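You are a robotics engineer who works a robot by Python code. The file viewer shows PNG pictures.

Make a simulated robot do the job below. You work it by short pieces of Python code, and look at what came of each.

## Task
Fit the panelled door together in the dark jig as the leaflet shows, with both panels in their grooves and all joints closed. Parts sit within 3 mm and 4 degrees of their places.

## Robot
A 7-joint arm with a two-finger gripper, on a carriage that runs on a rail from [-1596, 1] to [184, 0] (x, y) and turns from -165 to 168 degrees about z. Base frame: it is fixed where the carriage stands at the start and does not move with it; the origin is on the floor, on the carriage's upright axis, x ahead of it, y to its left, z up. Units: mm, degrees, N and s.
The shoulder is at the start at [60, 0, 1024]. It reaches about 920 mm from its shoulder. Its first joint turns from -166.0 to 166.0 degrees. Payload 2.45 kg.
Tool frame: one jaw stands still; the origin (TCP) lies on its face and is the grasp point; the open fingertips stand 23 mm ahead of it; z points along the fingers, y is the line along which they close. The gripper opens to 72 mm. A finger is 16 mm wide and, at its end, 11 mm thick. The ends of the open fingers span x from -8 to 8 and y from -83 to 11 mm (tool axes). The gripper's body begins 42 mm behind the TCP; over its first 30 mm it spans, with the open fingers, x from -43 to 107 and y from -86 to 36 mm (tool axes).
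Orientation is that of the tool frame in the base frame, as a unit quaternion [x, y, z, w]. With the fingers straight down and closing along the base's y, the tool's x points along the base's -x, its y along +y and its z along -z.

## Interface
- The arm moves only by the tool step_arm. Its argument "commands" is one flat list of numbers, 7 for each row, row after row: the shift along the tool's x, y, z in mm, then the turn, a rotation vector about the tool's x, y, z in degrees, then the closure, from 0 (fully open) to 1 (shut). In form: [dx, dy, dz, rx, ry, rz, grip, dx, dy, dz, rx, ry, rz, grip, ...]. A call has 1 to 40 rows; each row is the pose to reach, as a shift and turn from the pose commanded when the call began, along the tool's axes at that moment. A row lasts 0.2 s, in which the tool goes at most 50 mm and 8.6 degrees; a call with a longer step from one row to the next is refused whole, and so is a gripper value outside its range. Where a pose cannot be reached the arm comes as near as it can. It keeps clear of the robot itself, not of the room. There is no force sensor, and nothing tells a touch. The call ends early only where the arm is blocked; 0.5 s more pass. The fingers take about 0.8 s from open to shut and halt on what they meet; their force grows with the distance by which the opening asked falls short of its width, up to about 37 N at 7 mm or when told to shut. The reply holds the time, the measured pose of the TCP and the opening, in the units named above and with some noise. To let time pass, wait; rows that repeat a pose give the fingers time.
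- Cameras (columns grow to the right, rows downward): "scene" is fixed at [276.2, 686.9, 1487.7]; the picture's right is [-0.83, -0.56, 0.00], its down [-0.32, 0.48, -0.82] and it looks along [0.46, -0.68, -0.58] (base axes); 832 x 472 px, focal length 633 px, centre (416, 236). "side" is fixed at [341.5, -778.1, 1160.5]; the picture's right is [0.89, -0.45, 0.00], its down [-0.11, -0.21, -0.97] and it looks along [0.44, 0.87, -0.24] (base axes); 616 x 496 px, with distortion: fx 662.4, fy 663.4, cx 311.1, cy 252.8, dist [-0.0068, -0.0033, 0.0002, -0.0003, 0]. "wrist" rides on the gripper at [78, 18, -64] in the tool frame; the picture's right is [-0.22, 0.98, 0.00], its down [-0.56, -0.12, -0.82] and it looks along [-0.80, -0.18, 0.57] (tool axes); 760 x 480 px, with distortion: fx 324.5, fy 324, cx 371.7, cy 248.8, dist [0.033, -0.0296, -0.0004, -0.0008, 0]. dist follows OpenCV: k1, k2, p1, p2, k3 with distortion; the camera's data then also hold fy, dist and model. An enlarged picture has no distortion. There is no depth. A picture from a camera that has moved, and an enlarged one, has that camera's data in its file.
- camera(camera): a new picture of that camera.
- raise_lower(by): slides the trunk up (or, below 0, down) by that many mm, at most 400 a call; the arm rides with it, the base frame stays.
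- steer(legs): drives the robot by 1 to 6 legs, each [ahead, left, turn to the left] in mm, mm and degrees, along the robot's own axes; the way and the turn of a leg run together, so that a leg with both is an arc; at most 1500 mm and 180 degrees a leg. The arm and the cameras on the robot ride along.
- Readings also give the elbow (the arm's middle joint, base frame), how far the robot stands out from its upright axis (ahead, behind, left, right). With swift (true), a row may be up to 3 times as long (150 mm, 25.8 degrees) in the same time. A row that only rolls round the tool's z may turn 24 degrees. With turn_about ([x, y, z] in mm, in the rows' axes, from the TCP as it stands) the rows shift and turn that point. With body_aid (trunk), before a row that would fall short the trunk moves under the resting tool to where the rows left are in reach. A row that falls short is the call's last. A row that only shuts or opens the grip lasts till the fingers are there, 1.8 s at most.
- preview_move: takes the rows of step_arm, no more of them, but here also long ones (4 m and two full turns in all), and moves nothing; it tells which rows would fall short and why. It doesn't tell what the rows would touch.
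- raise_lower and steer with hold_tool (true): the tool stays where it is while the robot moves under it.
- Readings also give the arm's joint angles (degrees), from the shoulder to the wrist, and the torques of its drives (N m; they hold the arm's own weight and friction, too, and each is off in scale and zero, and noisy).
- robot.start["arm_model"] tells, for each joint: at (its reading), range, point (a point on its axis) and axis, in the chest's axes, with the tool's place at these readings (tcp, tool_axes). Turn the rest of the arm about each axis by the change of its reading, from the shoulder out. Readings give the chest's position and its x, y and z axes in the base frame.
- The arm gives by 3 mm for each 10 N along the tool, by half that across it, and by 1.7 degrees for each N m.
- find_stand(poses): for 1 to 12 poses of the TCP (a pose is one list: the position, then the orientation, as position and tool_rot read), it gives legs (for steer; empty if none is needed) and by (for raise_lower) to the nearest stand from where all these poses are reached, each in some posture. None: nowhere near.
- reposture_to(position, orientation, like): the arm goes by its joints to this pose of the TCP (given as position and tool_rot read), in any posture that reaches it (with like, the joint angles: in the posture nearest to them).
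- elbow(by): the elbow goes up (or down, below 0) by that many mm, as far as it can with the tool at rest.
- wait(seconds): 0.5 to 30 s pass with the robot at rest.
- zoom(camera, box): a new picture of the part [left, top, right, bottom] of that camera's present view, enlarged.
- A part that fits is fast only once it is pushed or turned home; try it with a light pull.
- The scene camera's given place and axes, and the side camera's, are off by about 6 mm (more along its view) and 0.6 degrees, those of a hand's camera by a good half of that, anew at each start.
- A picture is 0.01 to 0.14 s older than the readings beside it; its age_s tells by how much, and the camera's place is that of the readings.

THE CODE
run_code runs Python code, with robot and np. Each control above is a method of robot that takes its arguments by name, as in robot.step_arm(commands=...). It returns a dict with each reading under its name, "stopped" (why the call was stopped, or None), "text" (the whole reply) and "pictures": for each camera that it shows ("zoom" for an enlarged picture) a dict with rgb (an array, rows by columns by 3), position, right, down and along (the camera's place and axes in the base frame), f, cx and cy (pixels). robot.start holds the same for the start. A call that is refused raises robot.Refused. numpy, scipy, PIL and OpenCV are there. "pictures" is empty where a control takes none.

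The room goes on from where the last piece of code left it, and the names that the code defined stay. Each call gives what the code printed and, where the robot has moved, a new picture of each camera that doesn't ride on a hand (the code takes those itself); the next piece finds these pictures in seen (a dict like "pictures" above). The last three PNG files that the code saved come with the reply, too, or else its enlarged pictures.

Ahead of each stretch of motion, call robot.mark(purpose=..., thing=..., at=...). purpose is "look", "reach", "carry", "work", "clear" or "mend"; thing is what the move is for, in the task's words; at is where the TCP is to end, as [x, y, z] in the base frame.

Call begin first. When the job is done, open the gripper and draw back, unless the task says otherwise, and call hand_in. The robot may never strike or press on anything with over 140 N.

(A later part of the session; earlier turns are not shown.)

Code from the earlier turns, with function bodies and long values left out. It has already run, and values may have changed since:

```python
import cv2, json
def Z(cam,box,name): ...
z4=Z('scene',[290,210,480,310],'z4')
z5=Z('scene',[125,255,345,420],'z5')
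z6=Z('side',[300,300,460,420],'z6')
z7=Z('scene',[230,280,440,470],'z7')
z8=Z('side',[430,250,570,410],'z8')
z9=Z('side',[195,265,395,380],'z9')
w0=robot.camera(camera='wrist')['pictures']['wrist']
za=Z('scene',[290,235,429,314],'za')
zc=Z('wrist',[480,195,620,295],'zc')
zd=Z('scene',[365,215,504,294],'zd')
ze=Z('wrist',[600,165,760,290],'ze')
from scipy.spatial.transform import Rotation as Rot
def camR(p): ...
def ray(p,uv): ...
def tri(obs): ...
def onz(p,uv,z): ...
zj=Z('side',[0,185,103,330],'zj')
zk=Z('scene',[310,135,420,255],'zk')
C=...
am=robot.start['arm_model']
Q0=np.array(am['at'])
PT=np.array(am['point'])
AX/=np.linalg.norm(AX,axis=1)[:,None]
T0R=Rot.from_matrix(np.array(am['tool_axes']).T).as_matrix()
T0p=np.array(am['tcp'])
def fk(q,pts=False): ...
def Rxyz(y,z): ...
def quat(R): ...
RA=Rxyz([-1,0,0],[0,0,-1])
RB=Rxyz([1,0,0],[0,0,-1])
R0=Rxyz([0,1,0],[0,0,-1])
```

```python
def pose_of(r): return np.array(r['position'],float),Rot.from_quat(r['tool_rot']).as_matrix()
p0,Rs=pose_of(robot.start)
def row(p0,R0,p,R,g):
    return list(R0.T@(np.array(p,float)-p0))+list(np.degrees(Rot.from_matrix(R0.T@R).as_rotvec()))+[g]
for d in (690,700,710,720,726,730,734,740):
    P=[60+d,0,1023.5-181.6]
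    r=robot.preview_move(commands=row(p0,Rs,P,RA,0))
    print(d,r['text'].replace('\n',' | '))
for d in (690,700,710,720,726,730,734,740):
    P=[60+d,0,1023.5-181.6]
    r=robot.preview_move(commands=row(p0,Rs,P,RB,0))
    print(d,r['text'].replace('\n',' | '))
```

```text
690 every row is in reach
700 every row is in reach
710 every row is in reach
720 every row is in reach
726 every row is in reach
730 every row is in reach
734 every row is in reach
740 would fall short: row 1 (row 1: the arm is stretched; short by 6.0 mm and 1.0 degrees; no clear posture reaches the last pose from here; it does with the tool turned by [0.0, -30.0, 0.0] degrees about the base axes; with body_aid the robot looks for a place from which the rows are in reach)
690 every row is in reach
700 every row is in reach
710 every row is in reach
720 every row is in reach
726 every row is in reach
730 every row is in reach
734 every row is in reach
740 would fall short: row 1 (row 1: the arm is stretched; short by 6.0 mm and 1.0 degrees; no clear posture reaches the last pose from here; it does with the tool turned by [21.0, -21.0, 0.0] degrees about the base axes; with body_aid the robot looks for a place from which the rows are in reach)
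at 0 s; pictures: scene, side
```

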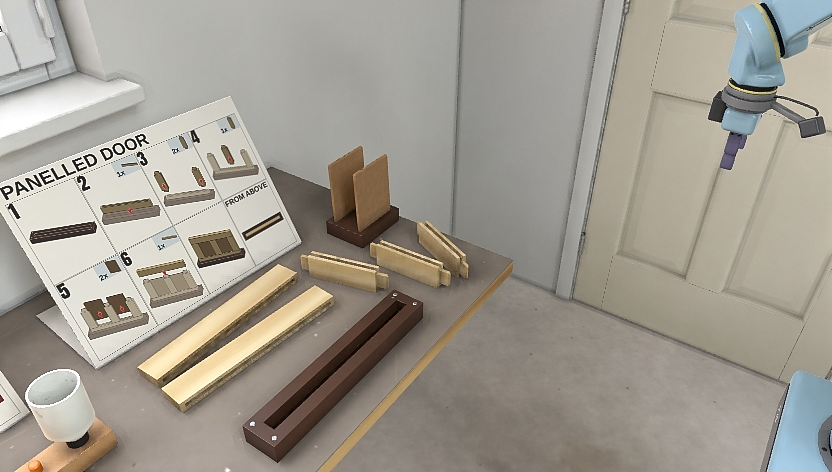

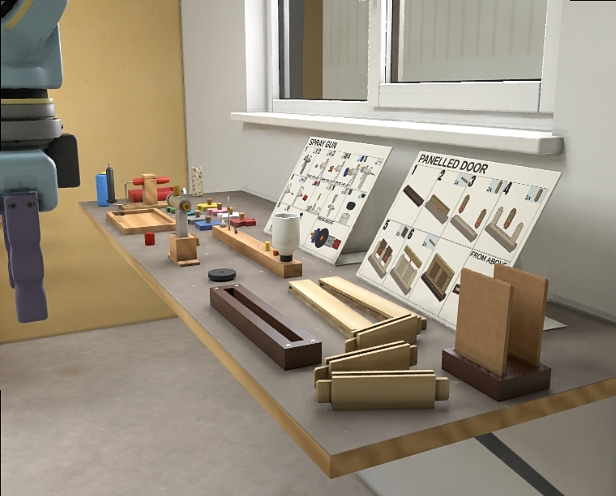

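```python
lib=r'''
import numpy as np, cv2
from scipy.spatial.transform import Rotation as Rot
from scipy.optimize import least_squares
from scipy.ndimage import map_coordinates, gaussian_filter
from PIL import Image
def rv(v): return Rot.from_rotvec(np.radians(v)).as_matrix()
def Rz(a): return rv([0,0,a])
def Rx(a): return rv([a,0,0])
def Ry(a): return rv([0,a,0])
def campose(p,P):
    if '_R' not in p:
        M=np.array([p['right'],p['down'],p['along']],float);U,_,Vt=np.linalg.svd(M);p['_R']=U@Vt
    R=p['_R'];c=p['cam'];pos=np.array(p['position'],float)
    d=np.array([P[c+'.%d'%i] for i in range(6)])
    k=p.get('shot')
    if k is not None and k+'.0' in P: d=d+np.array([P[k+'.%d'%i] for i in range(6)])
    return rv(d[3:])@R, pos+R.T@d[:3]
def proj(p,P,X,cp=None):
    R,o=cp if cp is not None else campose(p,P)
    Y=(np.atleast_2d(X)-o)@R.T;z=np.maximum(Y[:,2],1e-3);x=Y[:,0]/z;y=Y[:,1]/z
    if 'dist' in p:
        k1,k2,p1,p2,k3=p['dist'];r2=np.minimum(x*x+y*y,3);s=1+k1*r2+k2*r2*r2
        x,y=x*s+2*p1*x*y+p2*(r2+2*x*x),y*s+p1*(r2+2*y*y)+2*p2*x*y
    return np.stack([p['cx']+p['f']*x,p['cy']+p.get('fy',p['f'])*y],1),Y[:,2]
def cray(p,P,uv):
    R,o=campose(p,P)
    x=np.array([(uv[0]-p['cx'])/p['f'],(uv[1]-p['cy'])/p.get('fy',p['f']),1.])
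    if 'dist' in p:
        K=np.array([[p['f'],0,p['cx']],[0,p['fy'],p['cy']],[0,0,1]])
        u=cv2.undistortPoints(np.array([[uv]],float),K,np.array(p['dist'],float))[0,0]; x=np.array([u[0],u[1],1])
    d=R.T@x;return o,d/np.linalg.norm(d)
def ctri(P,obs):
    A=np.zeros((3,3));b=np.zeros(3);rs=[cray(p,P,uv) for p,uv in obs]
    for o,d in rs:
        M=np.eye(3)-np.outer(d,d);A+=M;b+=M@o
    X=np.linalg.solve(A,b)
    return X,np.array([np.linalg.norm(np.cross(X-o,d)) for o,d in rs])
def cplane(p,P,uv,n,x0):
    o,d=cray(p,P,uv);n=np.array(n,float);return o+d*((np.array(x0)-o)@n)/(d@n)
def boxE(lo,hi):
    E=[]
    for a in range(3):
        b,c=(a+1)%3,(a+2)%3
        for u in (lo[b],hi[b]):
            for v in (lo[c],hi[c]):
                A=[0,0,0];B=[0,0,0];A[a]=lo[a];B[a]=hi[a];A[b]=B[b]=u;A[c]=B[c]=v;E.append((A,B))
    return E
def rectE(x,y,z): return [([-x,-y,z],[-x,y,z]),([x,-y,z],[x,y,z]),([-x,-y,z],[x,-y,z]),([-x,y,z],[x,y,z])]
# local frames: x thickness, y length, z width (groove at +z); origin centre
def shape(kind,P):
    if kind=='jig': # origin: centre of top
        a,b,h=P['jW']/2,P['jL']/2,P['jH'];c,d,e=P['sW']/2,P['sL']/2,P['sD']
        E=boxE([-a,-b,-h],[a,b,0])+boxE([-c,-d,-e],[c,d,0])
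        B=[([-a,-b,-h],[-c,b,0]),([c,-b,-h],[a,b,0]),([-a,-b,-h],[a,-d,0]),([-a,d,-h],[a,b,0]),([-a,-b,-h],[a,b,-e])]
    elif kind=='stile':
        a,b,c=P['T']/2,P['SL']/2,P['W']/2;g,l=P['gW']/2,P['gL']/2
        E=boxE([-a,-b,-c],[a,b,c])+rectE(g,l,c);B=[([-a,-b,-c],[a,b,c])]
    elif kind in('rail','mrail'):
        a,b,c=P['T']/2,P['RL']/2,P['RW']/2;g=P['rgW']/2;t,tl,tw=P['tT']/2,P['tL'],P['tW']/2;gd=P['rgD'];ch=P['tC']
        E=[]
        for s in(-1,1):
            for z in(-c,c): E.append(([s*a,-b,z],[s*a,b,z]))
            for y in(-b,b): E.append(([s*a,y,-c],[s*a,y,c]))
            for z in ((c,) if kind=='rail' else (-c,c)):
                E.append(([s*g,-b,z],[s*g,b,z]))
                for y in(-b,b):
                    E.append(([s*g,y,z],[s*a,y,z]));E.append(([s*g,y,z],[s*g,y,z-np.sign(z)*gd]))
            if kind=='rail': E.append(([-a,s*b,-c],[a,s*b,-c]))
            for u in(-1,1):
                for z in(-tw,tw): E.append(([u*t,s*b,z],[u*t,s*(b+tl-ch),z]))
                E.append(([u*(t-P['tC2']),s*(b+tl),-tw+ch],[u*(t-P['tC2']),s*(b+tl),tw-ch]))
        B=[([-a,-b,-c],[-g,b,c]),([g,-b,-c],[a,b,c]),([-a,-b,-c if kind=='rail' else -c+gd],[a,b,c-gd]),([-t,-b-tl+ch,-tw],[t,b+tl-ch,tw]),([-t+P['tC2'],-b-tl,-tw+ch],[t-P['tC2'],b+tl,tw-ch])]
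    elif kind=='stand':
        a,b,h=P['dW']/2,P['dL']/2,P['dH'];E=boxE([-a,-b,-h],[a,b,0]);B=[([-a,-b,-h],[a,b,0])]
    elif kind=='panel':
        a,b,c=P['pT']/2,P['pW']/2,P['pH']/2;ch=P['pC'];c2=P['pC2'];E=[]
        for s in(-1,1):
            for u in(-1,1):
                E.append(([s*a,u*b,-c+ch],[s*a,u*b,c-ch]));E.append(([s*(a-c2),-b+ch,u*c],[s*(a-c2),b-ch,u*c]))
        B=[([-a,-b,-c+ch],[a,b,c-ch]),([-a+c2,-b+ch,-c],[a-c2,b-ch,c])]
    elif kind=='hand': # tool frame; occluder only
        w=P.get('_w',72.);E=[];B=[([-10,0,-42],[10,14,23]),([-10,-w-14,-42],[10,-w,23]),([-43,-86,-160],[43,36,-42])]
    return np.array(E,float).reshape(-1,2,3),np.array(B,float)
def occluded(o,X,solids):
    occ=np.zeros(len(X),bool)
    for R,t,B in solids:
        ol=R.T@(o-t);D=(X-t)@R-ol;D=np.where(np.abs(D)<1e-9,1e-9,D)
        for lo,hi in B:
            t1=(lo+.15-ol)/D;t2=(hi-.15-ol)/D
            tn=np.minimum(t1,t2).max(1);tf=np.maximum(t1,t2).min(1)
            occ|=(tn<tf)&(tn<1)&(tf>0)
    return occ
def world(objs,P):
    W={}
    for n,(kind,fn) in objs.items():
        R,t=fn(P);E,B=shape(kind,P);W[n]=(R,t,E@R.T+t,B)
    return W
def samples(p,P,step=10):
    W=world(p['objs'],P);cp=campose(p,P);sol=[(w[0],w[1],w[3]) for w in W.values()]
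    h,w=p['rgb'].shape[:2];out=[]
    for n,(R,t,E,B) in W.items():
        for i,(A,Bb) in enumerate(E):
            uv,z=proj(p,P,np.array([A,Bb]),cp)
            if z.min()<15: continue
            L=np.linalg.norm(uv[1]-uv[0])
            if L<9: continue
            k=int(min(max(1,L/step),250));s=(np.arange(k)+.5)/k;X=A+np.outer(s,Bb-A)
            u,z=proj(p,P,X,cp);u2,_=proj(p,P,X+(Bb-A)*1e-3,cp)
            ok=(u[:,0]>8)&(u[:,0]<w-8)&(u[:,1]>8)&(u[:,1]<h-8)
            if not ok.any(): continue
            ok&=~occluded(cp[1],X,sol)
            if 'mask' in p: ok&=~p['mask'][np.clip(u[:,1].astype(int),0,h-1),np.clip(u[:,0].astype(int),0,w-1)]
            d=u2-u;d/=np.linalg.norm(d,axis=1)[:,None]
            for j in np.where(ok)[0]: out.append((n,i,s[j],u[j],d[j],z[j]))
    return out
def detect(p,P,rmm,only=None,step=10,thr=3.):
    S=samples(p,P,step)
    if '_g' not in p: p['_g']=[gaussian_filter(p['rgb'][...,c].astype(float),.8) for c in range(3)]
    obs=[]
    for n,i,s,u,d,z in S:
        if only is not None and n not in only: continue
        ppm=p['f']/z;r=max(2.,rmm*ppm);nn=np.array([-d[1],d[0]])
        a=np.arange(-np.ceil(r)-1,np.ceil(r)+1.01,.5);b=np.arange(-3,3.1,1.5)
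        U=u[None,None]+a[:,None,None]*nn+b[None,:,None]*d-.5
        pr=np.stack([map_coordinates(g,[U[...,1],U[...,0]],order=1,mode='nearest').mean(1) for g in p['_g']],1)
        g=np.linalg.norm(pr[2:]-pr[:-2],axis=1);aa=a[1:-1]
        pk=np.where((g[1:-1]>=g[:-2])&(g[1:-1]>g[2:])&(g[1:-1]>thr))[0]+1
        if not len(pk): continue
        k=pk[np.argmax(np.sqrt(g[pk])*np.exp(-.5*(aa[pk]/(.7*r))**2))]
        off=aa[k]+.5*.5*(g[k-1]-g[k+1])/(g[k-1]-2*g[k]+g[k+1])
        obs.append((n,i,s,u+off*nn,nn,np.hypot(.5,.12*ppm)))
    by={}
    for o in obs: by.setdefault(o[0],[]).append(o)
    p['obs']={}
    for n,L in by.items():
        ii=np.array([o[1] for o in L]);cnt=np.bincount(ii)[ii]
        p['obs'][n]=(ii,np.array([o[2] for o in L]),np.array([o[3] for o in L]),np.array([o[4] for o in L]),np.array([o[5] for o in L])*np.sqrt(np.maximum(cnt/6.,1)))
    return len(obs)
def resid(pics,P):
    r=[];cache={}
    for p in pics:
        cp=campose(p,P)
        for n,(ii,s,uv,nn,sg) in p.get('obs',{}).items():
            ob=p['objs'][n]
            if id(ob) not in cache:
                R,t=ob[1](P);cache[id(ob)]=shape(ob[0],P)[0]@R.T+t
            E=cache[id(ob)];X=E[ii,0]+(E[ii,1]-E[ii,0])*s[:,None]
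            u,_=proj(p,P,X,cp);r.append(((u-uv)*nn).sum(1)/sg)
        for fn,uv,sg in p.get('pts',[]):
            u,_=proj(p,P,fn(P),cp);r.append((u[0]-uv)/sg)
    return np.concatenate(r) if r else np.zeros(0)
def solve(pics,P,free,prior,it=5,c=1.0,extra=None):
    def f(x):
        Q=dict(P);Q.update(zip(free,x));return resid(pics,Q),np.array([(Q[k]-prior[k][0])/prior[k][1] for k in free if k in prior]+(list(extra(Q)) if extra else []))
    x=np.array([P[k] for k in free],float);J=None
    for n in range(it):
        r,q=f(x)
        if J is None or n==2:
            J=np.zeros((len(r)+len(q),len(x)))
            for i in range(len(x)):
                y=x.copy();y[i]+=1e-3;a,b=f(y);J[:,i]=np.r_[a-r,b-q]/1e-3
        w=np.r_[1/(1+(r/c)**2),np.ones(len(q))];H=J.T@(J*w[:,None])+1e-4*np.eye(len(x))
        x=x-np.linalg.solve(H,J.T@(w*np.r_[r,q]))
    P.update(zip(free,x));r,q=f(x)
    return dict(zip(free,np.sqrt(np.diag(np.linalg.inv(H))))),(np.median(np.abs(r)) if len(r) else 0)
def draw(p,P,name=None,sc=1,obs=False):
    im=cv2.resize(p['rgb'],None,fx=sc,fy=sc,interpolation=cv2.INTER_CUBIC).copy()
    for n,i,s,u,d,z in samples(p,P,5): cv2.circle(im,(int((u[0]*sc-.5)*16),int((u[1]*sc-.5)*16)),12,(0,255,255),-1,cv2.LINE_AA,4)
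    if name: Image.fromarray(im).save(name+'.png')
    return im
'''
open('vis.py','w').write(lib);exec(lib)
P={'zt':766.,'jW':60.,'jL':338.,'jH':34.,'sW':20.8,'sL':301.,'sD':22.,'T':20.,'SL':300.,'W':45.,'gW':8.,'gL':288.,
 'RL':130.,'RW':45.,'rgW':8.,'rgD':8.,'tT':7.,'tL':19.,'tW':29.,'tC':2.5,'tC2':1.5,'dW':90.,'dL':119.,'dH':30.,'pT':7.,'pW':98.,'pH':146.,'pC':2.5,'pC2':1.5}
prior={k:(v,3.) for k,v in P.items()};prior['zt']=(766,30)
for c,sp,sr in (('scene',5,.45),('side',5,.45),('wrist',2.5,.28)):
    for i in range(6): P[c+'.%d'%i]=0.;prior[c+'.%d'%i]=(0,sp if i<3 else sr)
def setp(n,**kw):
    for k,v in kw.items(): P[n+'.'+k]=float(v)
setp('J',x=740.6,y=200.3,a=-.3)
setp('S1',x=889.7,y=236.3,a=-5.5);setp('S2',x=969.3,y=227.6,a=.45)
setp('R1',x=880,y=29.7,a=-76);setp('R2',x=797.8,y=-54.1,a=-87.4);setp('R3',x=775.5,y=-126.7,a=-115.2)
setp('D',x=960.,y=-126.3,a=-.3)
setp('P1',x=932.5,y=-126,z=846,a=0,b=1,c=0);setp('P2',x=992.5,y=-126.4,z=846,a=0,b=1,c=0)
def flat(n): return ('stile',lambda P:(Rz(P[n+'.a'])@Ry(-90),np.array([P[n+'.x'],P[n+'.y'],P['zt']+P['T']/2])))
def edge(n,k): return (k,lambda P:(Rz(P[n+'.a']),np.array([P[n+'.x'],P[n+'.y'],P['zt']+P['RW']/2])))
def pan(n): return ('panel',lambda P:(Rz(P[n+'.a'])@Ry(P[n+'.b'])@Rx(P[n+'.c']),np.array([P[n+'.x'],P[n+'.y'],P[n+'.z']])))
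OB={'J':('jig',lambda P:(Rz(P['J.a']),np.array([P['J.x'],P['J.y'],P['zt']+P['jH']]))),
 'S1':flat('S1'),'S2':flat('S2'),'R1':edge('R1','rail'),'R2':edge('R2','rail'),'R3':edge('R3','mrail'),
 'D':('stand',lambda P:(Rz(P['D.a']),np.array([P['D.x'],P['D.y'],P['zt']+P['dH']]))),'P1':pan('P1'),'P2':pan('P2')}
def snap(cam,box=None):
    p=dict(robot.zoom(camera=cam,box=[int(round(b)) for b in box])['pictures']['zoom']) if box is not None else dict(robot.camera(camera=cam)['pictures'][cam])
    p['cam']=cam;p['objs']=dict(OB);return p
SP=[]
for b in ([235,385,374,464],[300,285,439,364],[270,335,409,414],[130,335,269,414],[215,255,354,334],[295,225,434,304],[365,215,504,294],[305,135,444,214],[305,180,444,259]):
    SP.append(snap('scene',b))
for b in ([200,270,303,353],[255,300,358,383],[280,265,383,348],[305,335,408,418],[360,335,463,418],[335,295,438,378],[435,325,538,408],[455,255,558,338],[465,320,568,403]):
    SP.append(snap('side',b))
for b in ([470,195,596,275],[560,195,686,275],[634,165,760,245],[634,215,760,295],[460,262,586,362]):
    SP.append(snap('wrist',b))
free=[k for k in P]
import time
for rmm in (3,2,1.2,.8,.6):
    t=time.time();n=sum(detect(p,P,rmm) for p in SP);sd,m=solve(SP,P,free,prior);print(rmm,n,m,time.time()-t)
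print({k:(round(P[k],2),round(sd[k],2)) for k in free})
draw(SP[5],P,'o1');draw(SP[13],P,'o2');draw(SP[7],P,'o3')
```

```text
3 11890 0.18529331826364598 9.709601163864136
2 11912 0.15801542035505392 5.979054927825928
1.2 11941 0.15469357104737574 6.1341917514801025
0.8 11914 0.1494602067624816 6.117882490158081
0.6 11883 0.1480683908461653 6.060906648635864
{'zt': (np.float64(768.88), np.float64(2.42)), 'jW': (np.float64(59.56), np.float64(0.19)), 'jL': (np.float64(339.94), np.float64(1.08)), 'jH': (np.float64(33.79), np.float64(0.11)), 'sW': (np.float64(20.53), np.float64(0.08)), 'sL': (np.float64(301.73), np.float64(0.96)), 'sD': (np.float64(24.04), np.float64(0.12)), 'T': (np.float64(18.81), np.float64(0.06)), 'SL': (np.float64(300.3), np.float64(0.95)), 'W': (np.float64(45.07), np.float64(0.15)), 'gW': (np.float64(6.82), np.float64(0.04)), 'gL': (np.float64(285.26), np.float64(0.91)), 'RL': (np.float64(129.88), np.float64(0.41)), 'RW': (np.float64(44.69), np.float64(0.14)), 'rgW': (np.float64(7.15), np.float64(0.04)), 'rgD': (np.float64(8.0), np.float64(3.0)), 'tT': (np.float64(5.92), np.float64(0.04)), 'tL': (np.float64(20.2), np.float64(0.07)), 'tW': (np.float64(28.97), np.float64(0.1)), 'tC': (np.float64(2.52), np.float64(3.0)), 'tC2': (np.float64(1.76), np.float64(0.03)), 'dW': (np.float64(89.7), np.float64(0.29)), 'dL': (np.float64(119.87), np.float64(0.38)), 'dH': (np.float64(29.66), np.float64(0.1)), 'pT': (np.float64(5.99), np.float64(0.05)), 'pW': (np.float64(96.66), np.float64(0.31)), 'pH': (np.float64(146.0), np.float64(3.0)), 'pC': (np.float64(2.5), np.float64(3.0)), 'pC2': (np.float64(2.99), np.float64(0.07)), 'scene.0': (np.float64(4.05), np.float64(3.31)), 'scene.1': (np.float64(-1.87), np.float64(2.27)), 'scene.2': (np.float64(-2.1), np.float64(3.39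)), 'scene.3': (np.float64(0.01), np.float64(0.01)), 'scene.4': (np.float64(0.08), np.float64(0.14)), 'scene.5': (np.float64(0.13), np.float64(0.1)), 'side.0': (np.float64(-0.19), np.float64(2.69)), 'side.1': (np.float64(1.22), np.float64(2.1)), 'side.2': (np.float64(-0.79), np.float64(2.7)), 'side.3': (np.float64(-0.17), np.float64(0.01)), 'side.4': (np.float64(0.13), np.float64(0.16)), 'side.5': (np.float64(-0.03), np.float64(0.04)), 'wrist.0': (np.float64(0.87), np.float64(2.05)), 'wrist.1': (np.float64(0.15), np.float64(2.05)), 'wrist.2': (np.float64(1.01), np.float64(2.05)), 'wrist.3': (np.float64(-0.12), np.float64(0.01)), 'wrist.4': (np.float64(0.08), np.float64(0.14)), 'wrist.5': (np.float64(-0.36), np.float64(0.1)), 'J.x': (np.float64(737.5), np.float64(2.72)), 'J.y': (np.float64(199.23), np.float64(2.7)), 'J.a': (np.float64(-0.14), np.float64(0.17)), 'S1.x': (np.float64(887.57), np.float64(3.04)), 'S1.y': (np.float64(235.49), np.float64(2.98)), 'S1.a': (np.float64(-4.93), np.float64(0.17)), 'S2.x': (np.float64(966.83), np.float64(3.19)), 'S2.y': (np.float64(226.39), np.float64(3.11)), 'S2.a': (np.float64(1.13), np.float64(0.17)), 'R1.x': (np.float64(877.09), np.float64(2.83)), 'R1.y': (np.float64(29.52), np.float64(2.73)), 'R1.a': (np.float64(-75.75), np.float64(0.17)), 'R2.x': (np.float64(794.86), np.float64(2.62)), 'R2.y': (np.float64(-54.72), np.float64(2.53)), 'R2.a': (np.float64(-87.44), np.float64(0.17)), 'R3.x': (np.float64(772.24), np.float64(2.55)), 'R3.y': (np.float64(-127.47), np.float64(2.47)), 'R3.a': (np.float64(-114.39), np.float64(0.17)), 'D.x': (np.float64(957.19), np.float64(2.94)), 'D.y': (np.float64(-126.62), np.float64(2.8)), 'D.a': (np.float64(-0.17), np.float64(0.17)), 'P1.x': (np.float64(929.82), np.float64(2.88)), 'P1.y': (np.float64(-126.53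), np.float64(2.75)), 'P1.z': (np.float64(848.51), np.float64(2.66)), 'P1.a': (np.float64(-0.2), np.float64(0.17)), 'P1.b': (np.float64(2.13), np.float64(0.05)), 'P1.c': (np.float64(-0.0), np.float64(0.04)), 'P2.x': (np.float64(989.98), np.float64(3.02)), 'P2.y': (np.float64(-126.76), np.float64(2.87)), 'P2.z': (np.float64(848.51), np.float64(2.66)), 'P2.a': (np.float64(-0.21), np.float64(0.17)), 'P2.b': (np.float64(2.07), np.float64(0.06)), 'P2.c': (np.float64(-0.06), np.float64(0.05))}
at 0 s; pictures: o1.png, o2.png, o3.png
```

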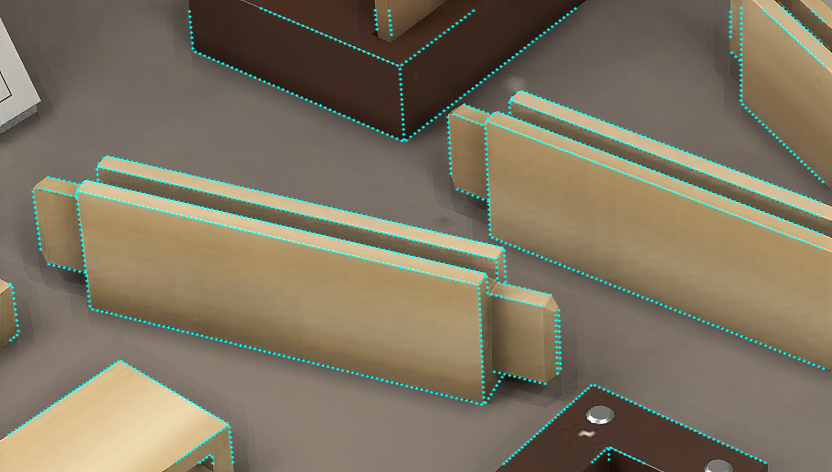

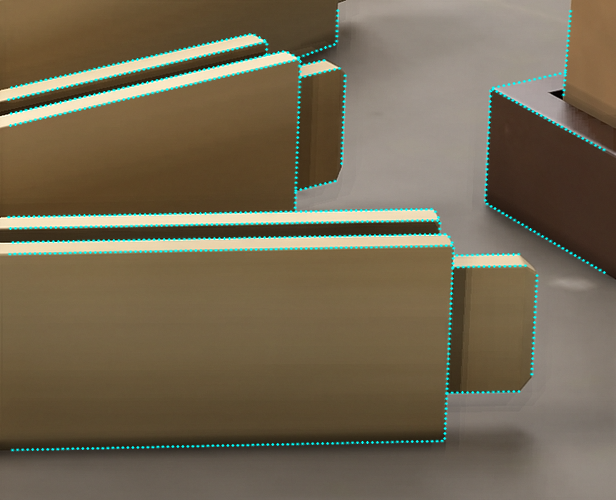

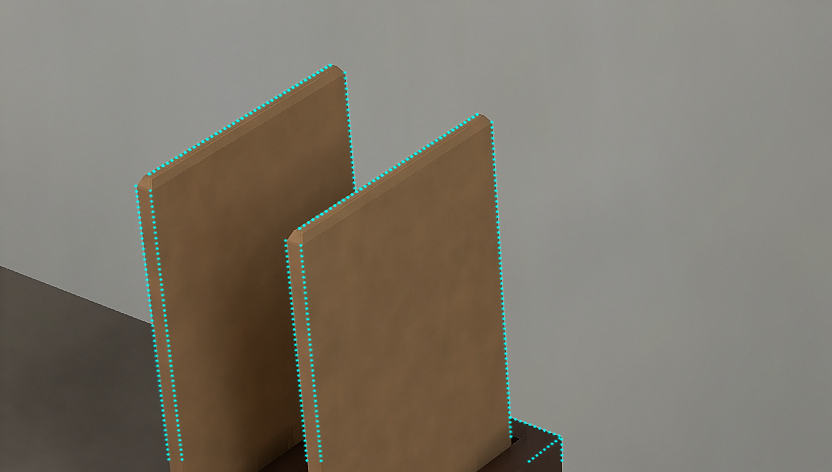

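```python
for i in range(3):
    r=robot.camera(camera='wrist');print({k:v for k,v in r.items() if k not in('pictures','text')}, r['pictures']['wrist']['position'],r['pictures']['wrist']['right']*100)
h1=snap('scene',[670,40,832,180]);Image.fromarray(h1['rgb']).save('h1.png')
h2=snap('side',[0,60,200,330]);Image.fromarray(h2['rgb']).save('h2.png')
h3=snap('wrist',[50,170,240,370]);Image.fromarray(h3['rgb']).save('h3.png')
```

```text
{'stopped': None, 'taken': ''} [ 283.3 -262.4 1112.4] [21.78 97.6  -0.01]
{'stopped': None, 'taken': ''} [ 283.3 -262.4 1112.4] [21.78 97.6  -0.01]
{'stopped': None, 'taken': ''} [ 283.3 -262.4 1112.4] [21.78 97.6  -0.01]
at 0 s; pictures: h1.png, h2.png, h3.png
```

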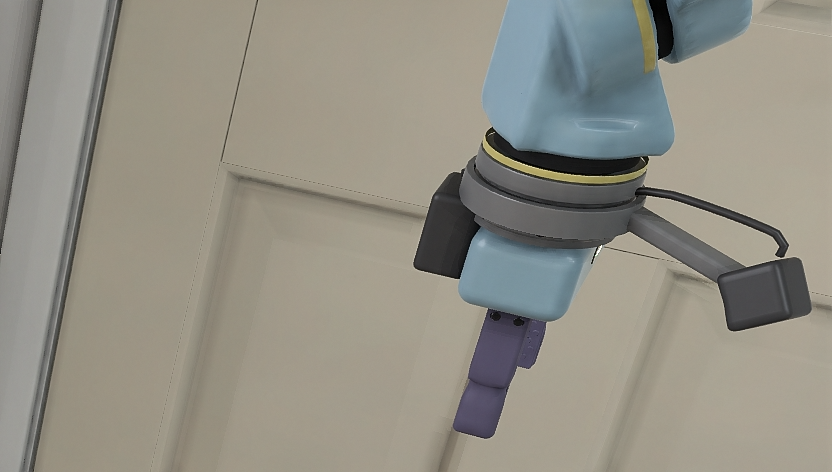

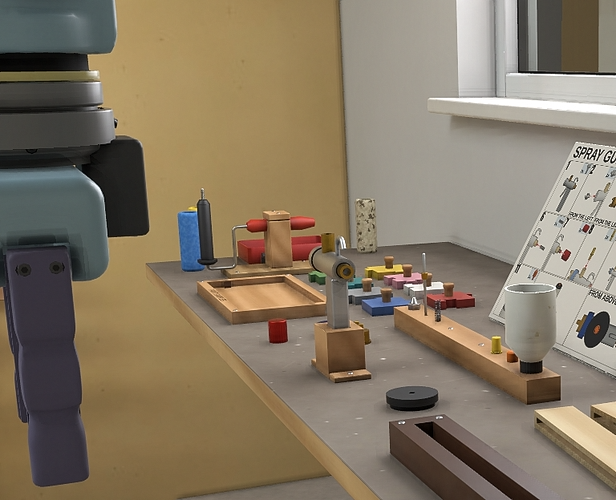

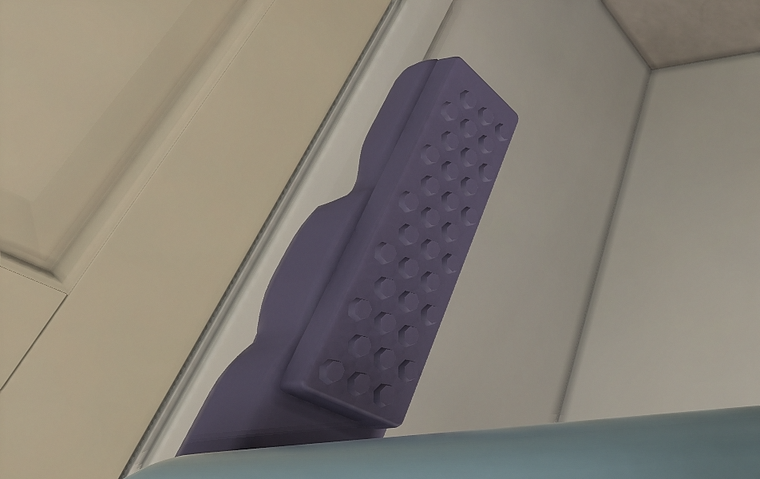

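```python
def tool_of(p):
    # tool pose from a wrist picture's given (nominal) camera pose
    campose(p,P);Rc=p['_R'];R=Rc.T@MR;return np.array(p['position'])-R@Mp,R
w0['cam']='wrist';campose(w0,P)
MR=w0['_R']@Rxyz([0,1,0],[0,0,-1]);print(MR*100, (Rs*100))
Mp=np.array([78,18,-64.])
tp,tR=tool_of(w0);print(tp,p0)
def totool(p,uv,y):
    X=cplane(p,P,uv,tR[:,1],tp+tR[:,1]*y);return tR.T@(X-tp)
for nm,uv,y in (('cam low',(730,331),34),('cam out low',(792,318),42),('cam top',(778,262),42),('cam in',(718,275),34),('cam far',(812,313),10),('body +x low',(562,320),36),('body -x low',(460,300),36),('black low',(414,268),15),('black top',(430,205),15),('ring -x',(460,195),0),('ring +x',(645,205),0),('tip a',(452,430),8),('tip b',(493,438),8),('wrist -x',(483,100),0),('wrist +x',(676,140),0)):
    print(nm,totool(h1,uv,y))
for nm,uv,y in (('tip a',(62,470),-80),('tip b',(166,460),-80),('mid a',(45,320),-83),('mid b',(152,310),-83),('top a',(14,60),-86),('top b',(132,50),-86)):
    zj['cam']='side';print(nm,totool(zj,uv,y))
for nm,uv,y in (('body low',(107,270),-80),('black low',(150,233),-15),('black top',(142,142),-15),('ring',(115,120),-15)):
    print(nm,totool(h2,uv,y))
for nm,uv in (('pad',(460,56)),('pad',(519,115)),('pad',(400,428)),('pad',(300,387))):
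    print(nm,totool(h3,uv,-72))
```

```text
[[-21.78  97.6    0.01]
 [-55.94 -12.47 -81.95]
 [-79.98 -17.85  57.31]] [[-100.    -0.     0.2]
 [   0.   100.     0.2]
 [  -0.2    0.2 -100. ]]
[ 361.3 -280.4 1048.4] [ 361.2 -279.8 1048.1]
cam low [ 79.77  34.   -59.38]
cam out low [ 98.24  42.   -73.43]
cam top [ 86.65  42.   -93.97]
cam in [ 68.68  34.   -80.73]
cam far [104.45  10.   -64.49]
body +x low [ 20.52  36.   -48.55]
body -x low [-19.37  36.   -46.78]
black low [-43.43  15.   -47.21]
black top [-44.27  15.   -76.17]
ring -x [-35.83  -0.   -77.52]
ring +x [ 33.66  -0.   -89.79]
tip a [-9.95  8.   25.63]
tip b [ 7.18  8.   24.29]
wrist -x [ -37.75   -0.   -119.31]
wrist +x [  36.52   -0.   -118.37]
tip a [  7.68 -80.    23.6 ]
tip b [ -9.32 -80.    24.47]
mid a [  7.8  -83.    -4.45]
mid b [ -9.27 -83.    -4.06]
top a [  8.18 -86.   -49.86]
top b [-10.01 -86.   -50.19]
body low [-20.94 -80.   -44.83]
black low [-43.76 -15.   -47.37]
black top [-43.63 -15.   -81.22]
ring [-34.88 -15.   -89.42]
pad [  6.46 -72.    24.71]
pad [ -8.26 -72.    24.7 ]
pad [ -8.41 -72.   -29.81]
pad [  7.09 -72.   -29.85]
at 0 s; pictures: none, as the robot has not moved
```

```python
mot=r'''
LOG=[]
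ST={}
def sync(r):
    ST['r']=r;p,R=pose_of(r);w=snap('wrist');tp,tR=tool_of(w);ST['p'],ST['R']=tp,tR;ST['w']=r['width']
    LOG.append((p,R,np.array(w['position']),w['_R'],np.array(r['joint angles']),np.array(r['joint torques'])))
    return w
def ang(Ra,Rb): return np.degrees(Rot.from_matrix(Ra@Rb.T).as_rotvec())
def report(r):
    print('t',r['t'],'stopped',r['stopped'],'w',r['width'],'pos',ST['p'],'read',np.array(r['position']),'err',ST['p']-ST['cp'],'rot err',ang(ST['R'],ST['cR']))
    print('  q',r['joint angles'],'tau',r['joint torques'],'elbow',r['elbow'],'chest',r['chest position'])
def G(w): return float(np.clip(1-w/72.,0,1))
def plan(wps,dt=.2,about=None):
    # wps: dicts p,R,g,v (mm/s),w (deg/s),a (blend time),stop,T
    ab=np.zeros(3) if about is None else np.array(about,float)
    R,g=ST['cR'],ST['cg'];p=ST['cp']+R@ab;p00,R00,g00=p.copy(),R.copy(),g
    segs=[];t=0;prev=None
    for W in wps:
        Rn=W.get('R',R);pn=np.array(W['p'],float)+Rn@ab if 'p' in W else p;gn=W.get('g',g)
        om=ang(Rn,R);D=max(np.linalg.norm(pn-p)/W.get('v',190),np.linalg.norm(om)/W.get('w',36),W.get('T',.05))
        segs.append([pn-p,om,gn-g,D,W.get('a',.5),W.get('stop',False)]);p,R,g=pn,Rn,gn
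    out=[];ts=[];n=len(segs)
    bl=[min(segs[0][4],segs[0][3])]+[min(segs[i][4],segs[i][3],segs[i+1][3]) for i in range(n-1)]+[min(segs[-1][4],segs[-1][3])]
    t=bl[0]/2
    for i,s in enumerate(segs):
        ts.append((t,t+s[3],bl[i],bl[i+1]));t+=s[3]+(bl[i+1]+dt if s[5] and i<n-1 else 0)
    Tt=ts[-1][1]+bl[-1]/2;N=int(np.ceil(Tt/dt-1e-6))
    def ramp(x,b): return 0 if x<=-b/2 else x if x>=b/2 else (x+b/2)**2/(2*b)
    for k in range(1,N+1):
        t=Tt*k/N;p,R,g=p00.copy(),R00.copy(),g00
        for s,(a,b,ba,bb) in zip(segs,ts):
            u=(ramp(t-a,ba)-ramp(t-b,bb))/(b-a);p=p+u*s[0];R=rv(u*s[1])@R;g+=u*s[2]
        out.append((p-R@ab,R,float(np.clip(g,0,1))))
    return out
def rows(tr): return [float(x) for p,R,g in tr for x in row(ST['cp'],ST['cR'],p,R,g)]
def boxpts(lo,hi,d=5):
    ax=[np.linspace(l,h,max(2,int(np.ceil((h-l)/d))+1)) for l,h in zip(lo,hi)]
    X=np.stack(np.meshgrid(*ax,indexing='ij'),-1).reshape(-1,3)
    return X[((X==np.array(lo))|(X==np.array(hi))).any(1)]
def handpts(w):
    return {'fix':np.r_[boxpts([-8,0,0],[8,11,23],3),boxpts([-9,0,-44],[9,15,0],4)],'mov':np.r_[boxpts([-8,-w-11,0],[8,-w,23],3),boxpts([-9,-w-15,-44],[9,-w,0],4)],
     'body':np.r_[boxpts([-21,-86,-85],[21,36,-42],7),boxpts([-44,-25,-82],[-21,25,-45],7),boxpts([-38,-38,-220],[38,38,-85],9)],
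     'cam':np.r_[boxpts([68,-2,-95],[107,42,-52],7),boxpts([30,0,-98],[70,25,-70],7)]}
def solids(skip=()):
    S={n:(w[0],w[1],w[3]) for n,w in world({k:v for k,v in OB.items() if k not in skip},P).items()}
    S['table']=(np.eye(3),np.zeros(3),np.array([[[657,-202,P['zt']-30],[1150,1500,P['zt']]]]))
    S['leaflet']=(Rz(-4.5)@Ry(15),np.array([1038,197,P['zt']]),np.array([[[0,-215,0],[5,215,270]]]))
    return S
def sdist(X,sol):
    R,t,B=sol;Y=(X-t)@R;d=1e9
    for lo,hi in B:
        q=np.maximum(lo-Y,Y-hi);d=min(d,(np.linalg.norm(np.maximum(q,0),axis=1)+np.minimum(q.max(1),0)).min())
    return d
def check(tr,held=None,lim=25,skip=()):
    # held: (name, kind, R_in_tool, t_in_tool, width)
    S=solids(tuple(skip)+((held[0],) if held else ()));res={}
    if held: HP=np.concatenate([boxpts(lo,hi,4) for lo,hi in shape(held[1],P)[1]])@held[2].T+held[3]
    for k,(p,R,g) in enumerate(tr):
        H=handpts(max(72*(1-g),held[4]) if held else 72*(1-g))
        if held: H['held']=HP
        for hn,X in H.items():
            Xw=X@R.T+p
            for sn,s in S.items():
                d=sdist(Xw,s)
                if d<res.get((hn,sn),(lim,))[0]: res[(hn,sn)]=(round(float(d),1),k)
    print(len(tr),'rows; clearances',res)
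def prev(tr): print('preview:',robot.preview_move(commands=rows(tr))['text'])
def go(tr,**kw):
    r=robot.step_arm(commands=rows(tr),**kw);ST['cp'],ST['cR'],ST['cg']=tr[-1][0].copy(),tr[-1][1].copy(),tr[-1][2]
    w=sync(r);report(r)
    if r['stopped'] or 'short' in r['text']: print(r['text'])
    return w
def grip(g,**kw): return go([(ST['cp'],ST['cR'],g)],**kw)
'''
open('mot.py','w').write(mot);exec(mot)
robot.mark(purpose='reach',thing='bottom stile',at=[545,-280,1048])
r=robot.steer(legs=[[184,0,0]])
print(r['text'])
w1=sync(r);ST['cp'],ST['cR'],ST['cg']=ST['p'].copy(),ST['R'].copy(),0.;report(r)
Image.fromarray(w1['rgb']).save('w1.png')
```

```text
t: 1.8
position: [540.1, -280.3, 1047.7]
tool_rot: [0.001, 1.0, 0.001, 0.001]
width: 72.0
joint angles: [35.4, 14.5, -8.9, 115.5, -12.8, 58.7, -61.7]
joint torques: [-2.22, -20.17, -0.18, -8.18, -0.02, -0.01, 0.04]
elbow: [348.2, -84.3, 1409.2]
trunk travel left (down, up): [-507.0, 83.0]
robot x, y, heading: [181.6, -2.4, -0.2]
stands out: [424.0, 1987.0, 228.0, 366.0]
chest position: [181.1, 0.2, 1022.9]
chest axes: [[1.0, -0.0017, 0.0002], [0.0017, 1.0, 0.0], [-0.0002, 0.0, 1.0]]
t 1.8 stopped None w 72.0 pos [ 540.57 -280.63 1048.07] read [ 540.1 -280.3 1047.7] err [0. 0. 0.] rot err [0. 0. 0.]
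  q [35.4, 14.5, -8.9, 115.5, -12.8, 58.7, -61.7] tau [-2.22, -20.17, -0.18, -8.18, -0.02, -0.01, 0.04] elbow [348.2, -84.3, 1409.2] chest [181.1, 0.2, 1022.9]
at 2 s; pictures: scene, side, w1.png
```

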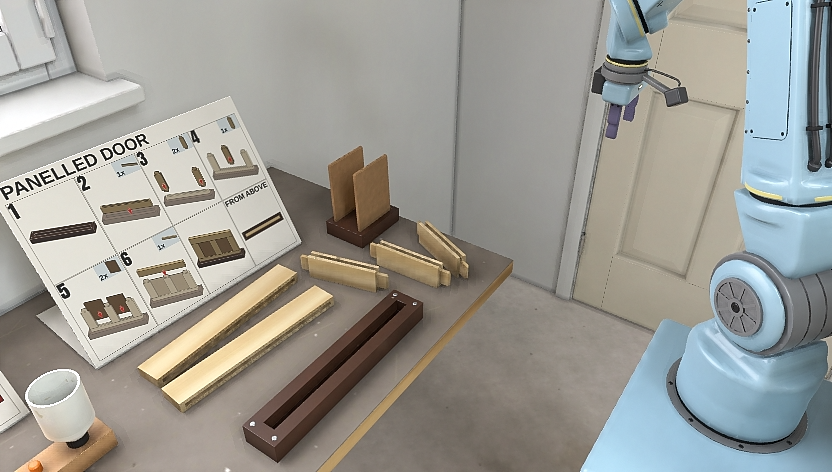

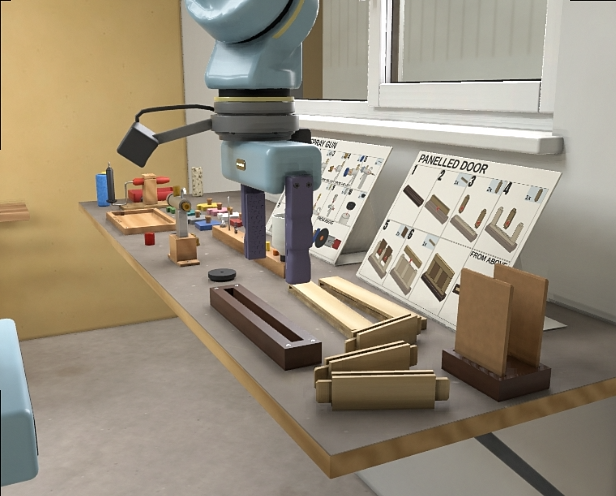

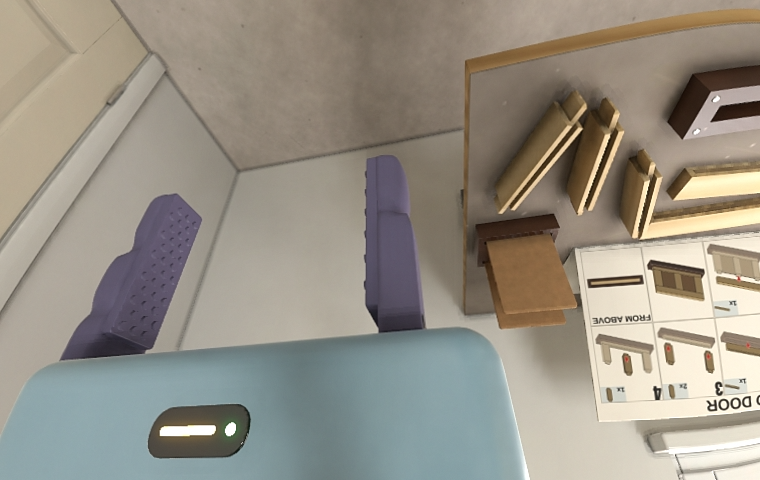

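```python
def hand_obj(p,R,w):
    return ('hand',lambda P:(R,p))
def addshot(name,pics,sp=.3,sr=.04):
    for i in range(6): P[name+'.%d'%i]=0.;prior[name+'.%d'%i]=(0,sp if i<3 else sr);free.append(name+'.%d'%i)
    for p in pics: p['shot']=name
W1=[snap('wrist',b) for b in ([490,85,690,215],[610,130,760,245],[640,50,760,150],[465,195,600,340])]
addshot('sh1',W1);addshot('sh0',[p for p in SP if p['cam']=='wrist'])
for k,v in dict(SL=300,RL=130,jL=340,dL=120).items(): prior[k]=(v,.4)
ALL=SP+W1
for rmm in (3,1.5,.7):
    for p in W1: detect(p,P,rmm)
    sd,m=solve(ALL,P,free,prior,it=4)
def show(keys): print({k:(round(float(P[k]),2),round(float(sd.get(k,0)),2)) for k in keys})
print(m);show([k for k in free if k.split('.')[0] in('zt','J','S1','S2','P2','wrist','scene','side','sh0','sh1','SL','jL')])
print(MR, w1['_R'], w1['right']*1000,w1['down']*1000)
def objpose(n): return OB[n][1](P)
Rs2,ts2=objpose('S2');print(Rs2,ts2)
Rg=Rz(P['S2.a'])@Rx(15)@RA;print(Rg)
def tcp_for(tip,R): return np.array(tip)-R[:,2]*23
e=Rz(P['S2.a'])
tipS2=ts2+e@np.array([-22.5-3,0,0]);tipS2[2]=P['zt']+4.5
pg=tcp_for(tipS2,Rg);print(pg,np.linalg.norm(pg-Rg[:,2]*181.6-[239.5,0,1023]))
```

```text
0.1541854433031818
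{'zt': (768.93, 2.06), 'jL': (339.76, 0.26), 'SL': (300.11, 0.23), 'scene.0': (5.55, 2.53), 'scene.1': (-1.38, 2.12), 'scene.2': (-2.34, 2.23), 'scene.3': (0.02, 0.01), 'scene.4': (0.14, 0.09), 'scene.5': (0.18, 0.06), 'side.0': (0.02, 2.28), 'side.1': (1.29, 2.05), 'side.2': (0.09, 2.13), 'side.3': (-0.17, 0.01), 'side.4': (0.21, 0.1), 'side.5': (-0.02, 0.03), 'wrist.0': (0.92, 2.04), 'wrist.1': (0.41, 2.04), 'wrist.2': (1.12, 2.04), 'wrist.3': (-0.11, 0.03), 'wrist.4': (0.04, 0.09), 'wrist.5': (-0.3, 0.07), 'J.x': (736.3, 2.19), 'J.y': (199.75, 2.18), 'J.a': (-0.06, 0.11), 'S1.x': (886.23, 2.24), 'S1.y': (236.22, 2.29), 'S1.a': (-4.84, 0.11), 'S2.x': (965.45, 2.24), 'S2.y': (227.24, 2.36), 'S2.a': (1.22, 0.11), 'P2.x': (989.08, 2.11), 'P2.y': (-125.62, 2.36), 'P2.z': (848.4, 2.54), 'P2.a': (-0.12, 0.12), 'P2.b': (2.07, 0.06), 'P2.c': (-0.05, 0.05), 'sh1.0': (-0.0, 0.27), 'sh1.1': (0.47, 0.23), 'sh1.2': (0.13, 0.23), 'sh1.3': (0.01, 0.03), 'sh1.4': (0.04, 0.03), 'sh1.5': (0.0, 0.03), 'sh0.0': (0.01, 0.27), 'sh0.1': (-0.46, 0.23), 'sh0.2': (-0.12, 0.23), 'sh0.3': (-0.01, 0.03), 'sh0.4': (-0.04, 0.03), 'sh0.5': (-0.01, 0.03)}
[[-0.22  0.98  0.  ]
 [-0.56 -0.12 -0.82]
 [-0.8  -0.18  0.57]] [[ 0.22  0.98  0.  ]
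 [ 0.56 -0.13  0.82]
 [ 0.8  -0.18 -0.57]] [218.7 975.8   0.6] [ 559.5 -125.9  819.3]
[[ 0.   -0.02 -1.  ]
 [ 0.    1.   -0.02]
 [ 1.    0.    0.  ]] [965.45 227.24 778.31]
[[ 0.02 -1.   -0.01]
 [-0.97 -0.02  0.26]
 [-0.26  0.   -0.97]]
[940.09 220.75 795.64] 724.6452420111997
at 2 s; pictures: 120_zoom.png, 121_zoom.png, 122_zoom.png
```

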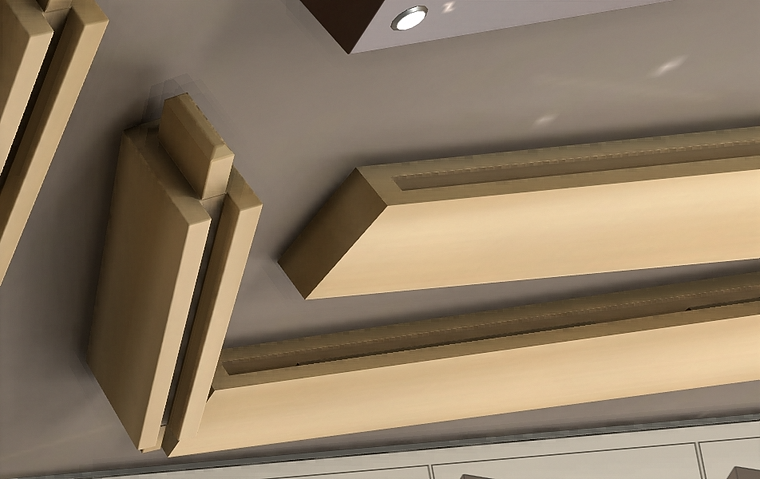

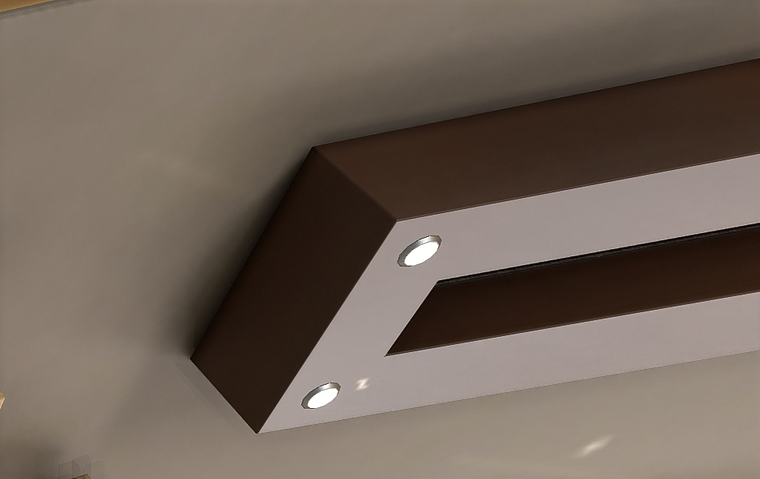

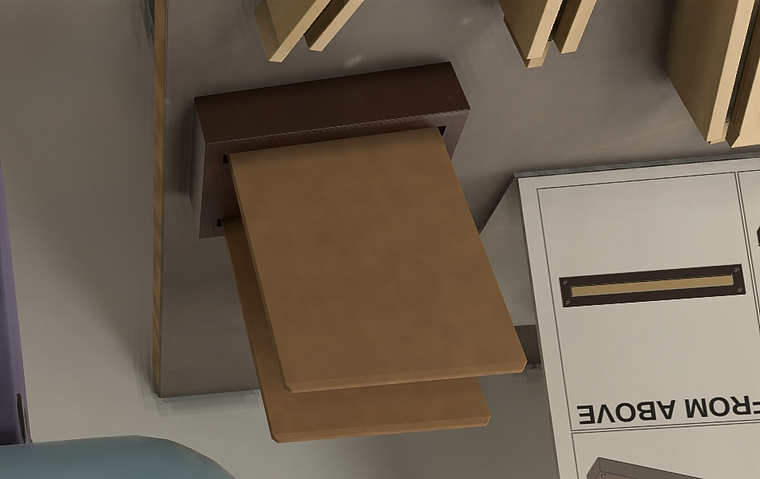

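```python
tr=plan([dict(p=pg+[-15,-15,100],R=Rg,g=G(58),v=200,a=.7),dict(p=pg+[0,0,42],v=90)])
check(tr);prev(tr)
robot.mark(purpose='reach',thing='bottom stile',at=list(map(float,pg)))
w2=go(tr);Image.fromarray(w2['rgb']).save('w2.png')
```

```text
23 rows; clearances {}
preview: every row is in reach
t 6.9 stopped None w 58.7 pos [941.77 219.65 837.21] read [940.2 220.  837.7] err [ 1.68 -1.1  -0.44] rot err [-0.05 -0.09 -0.28]
  q [-9.0, 76.9, 20.0, 33.3, -27.9, 79.6, -98.8] tau [-1.52, -44.1, 2.59, -8.68, 0.22, -0.05, 0.07] elbow [637.7, 77.2, 1079.7] chest [180.7, 0.6, 1023.4]
at 7 s; pictures: scene, side, w2.png
```

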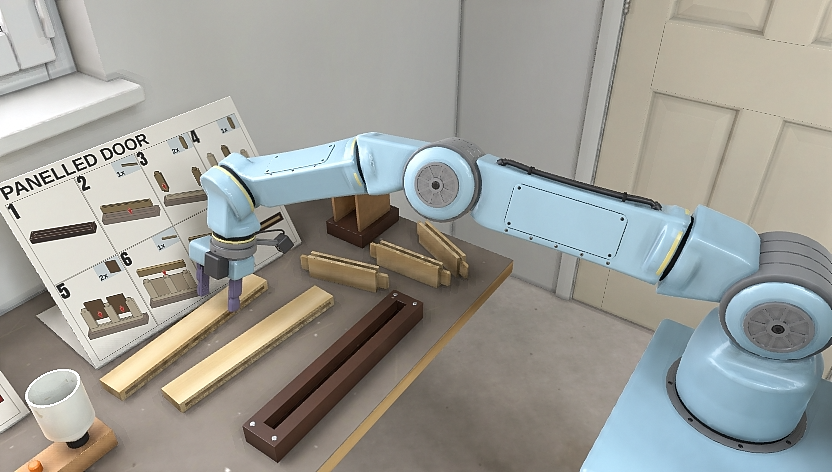

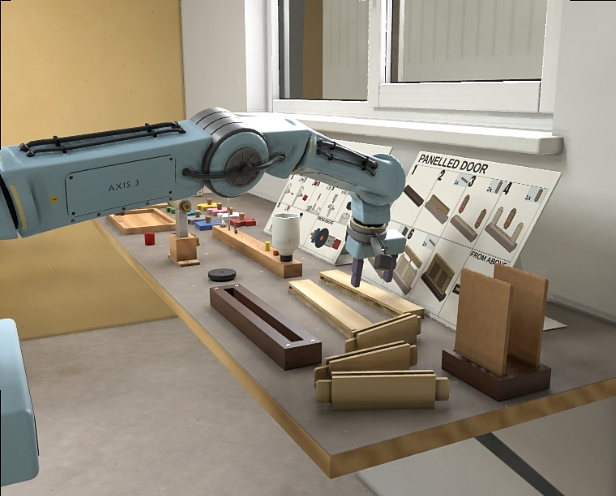

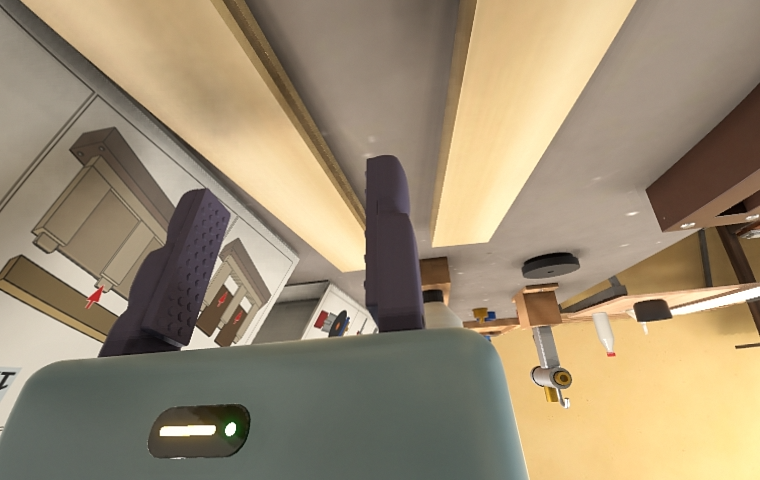

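```python
a=snap('scene',[90,325,229,404]);b=snap('scene',[190,250,329,329]);c=snap('side',[310,255,430,345])
for n,p in (('a',a),('b',b),('c',c)): draw(p,P,n)
```

```text
at 7 s; pictures: a.png, b.png, c.png
```

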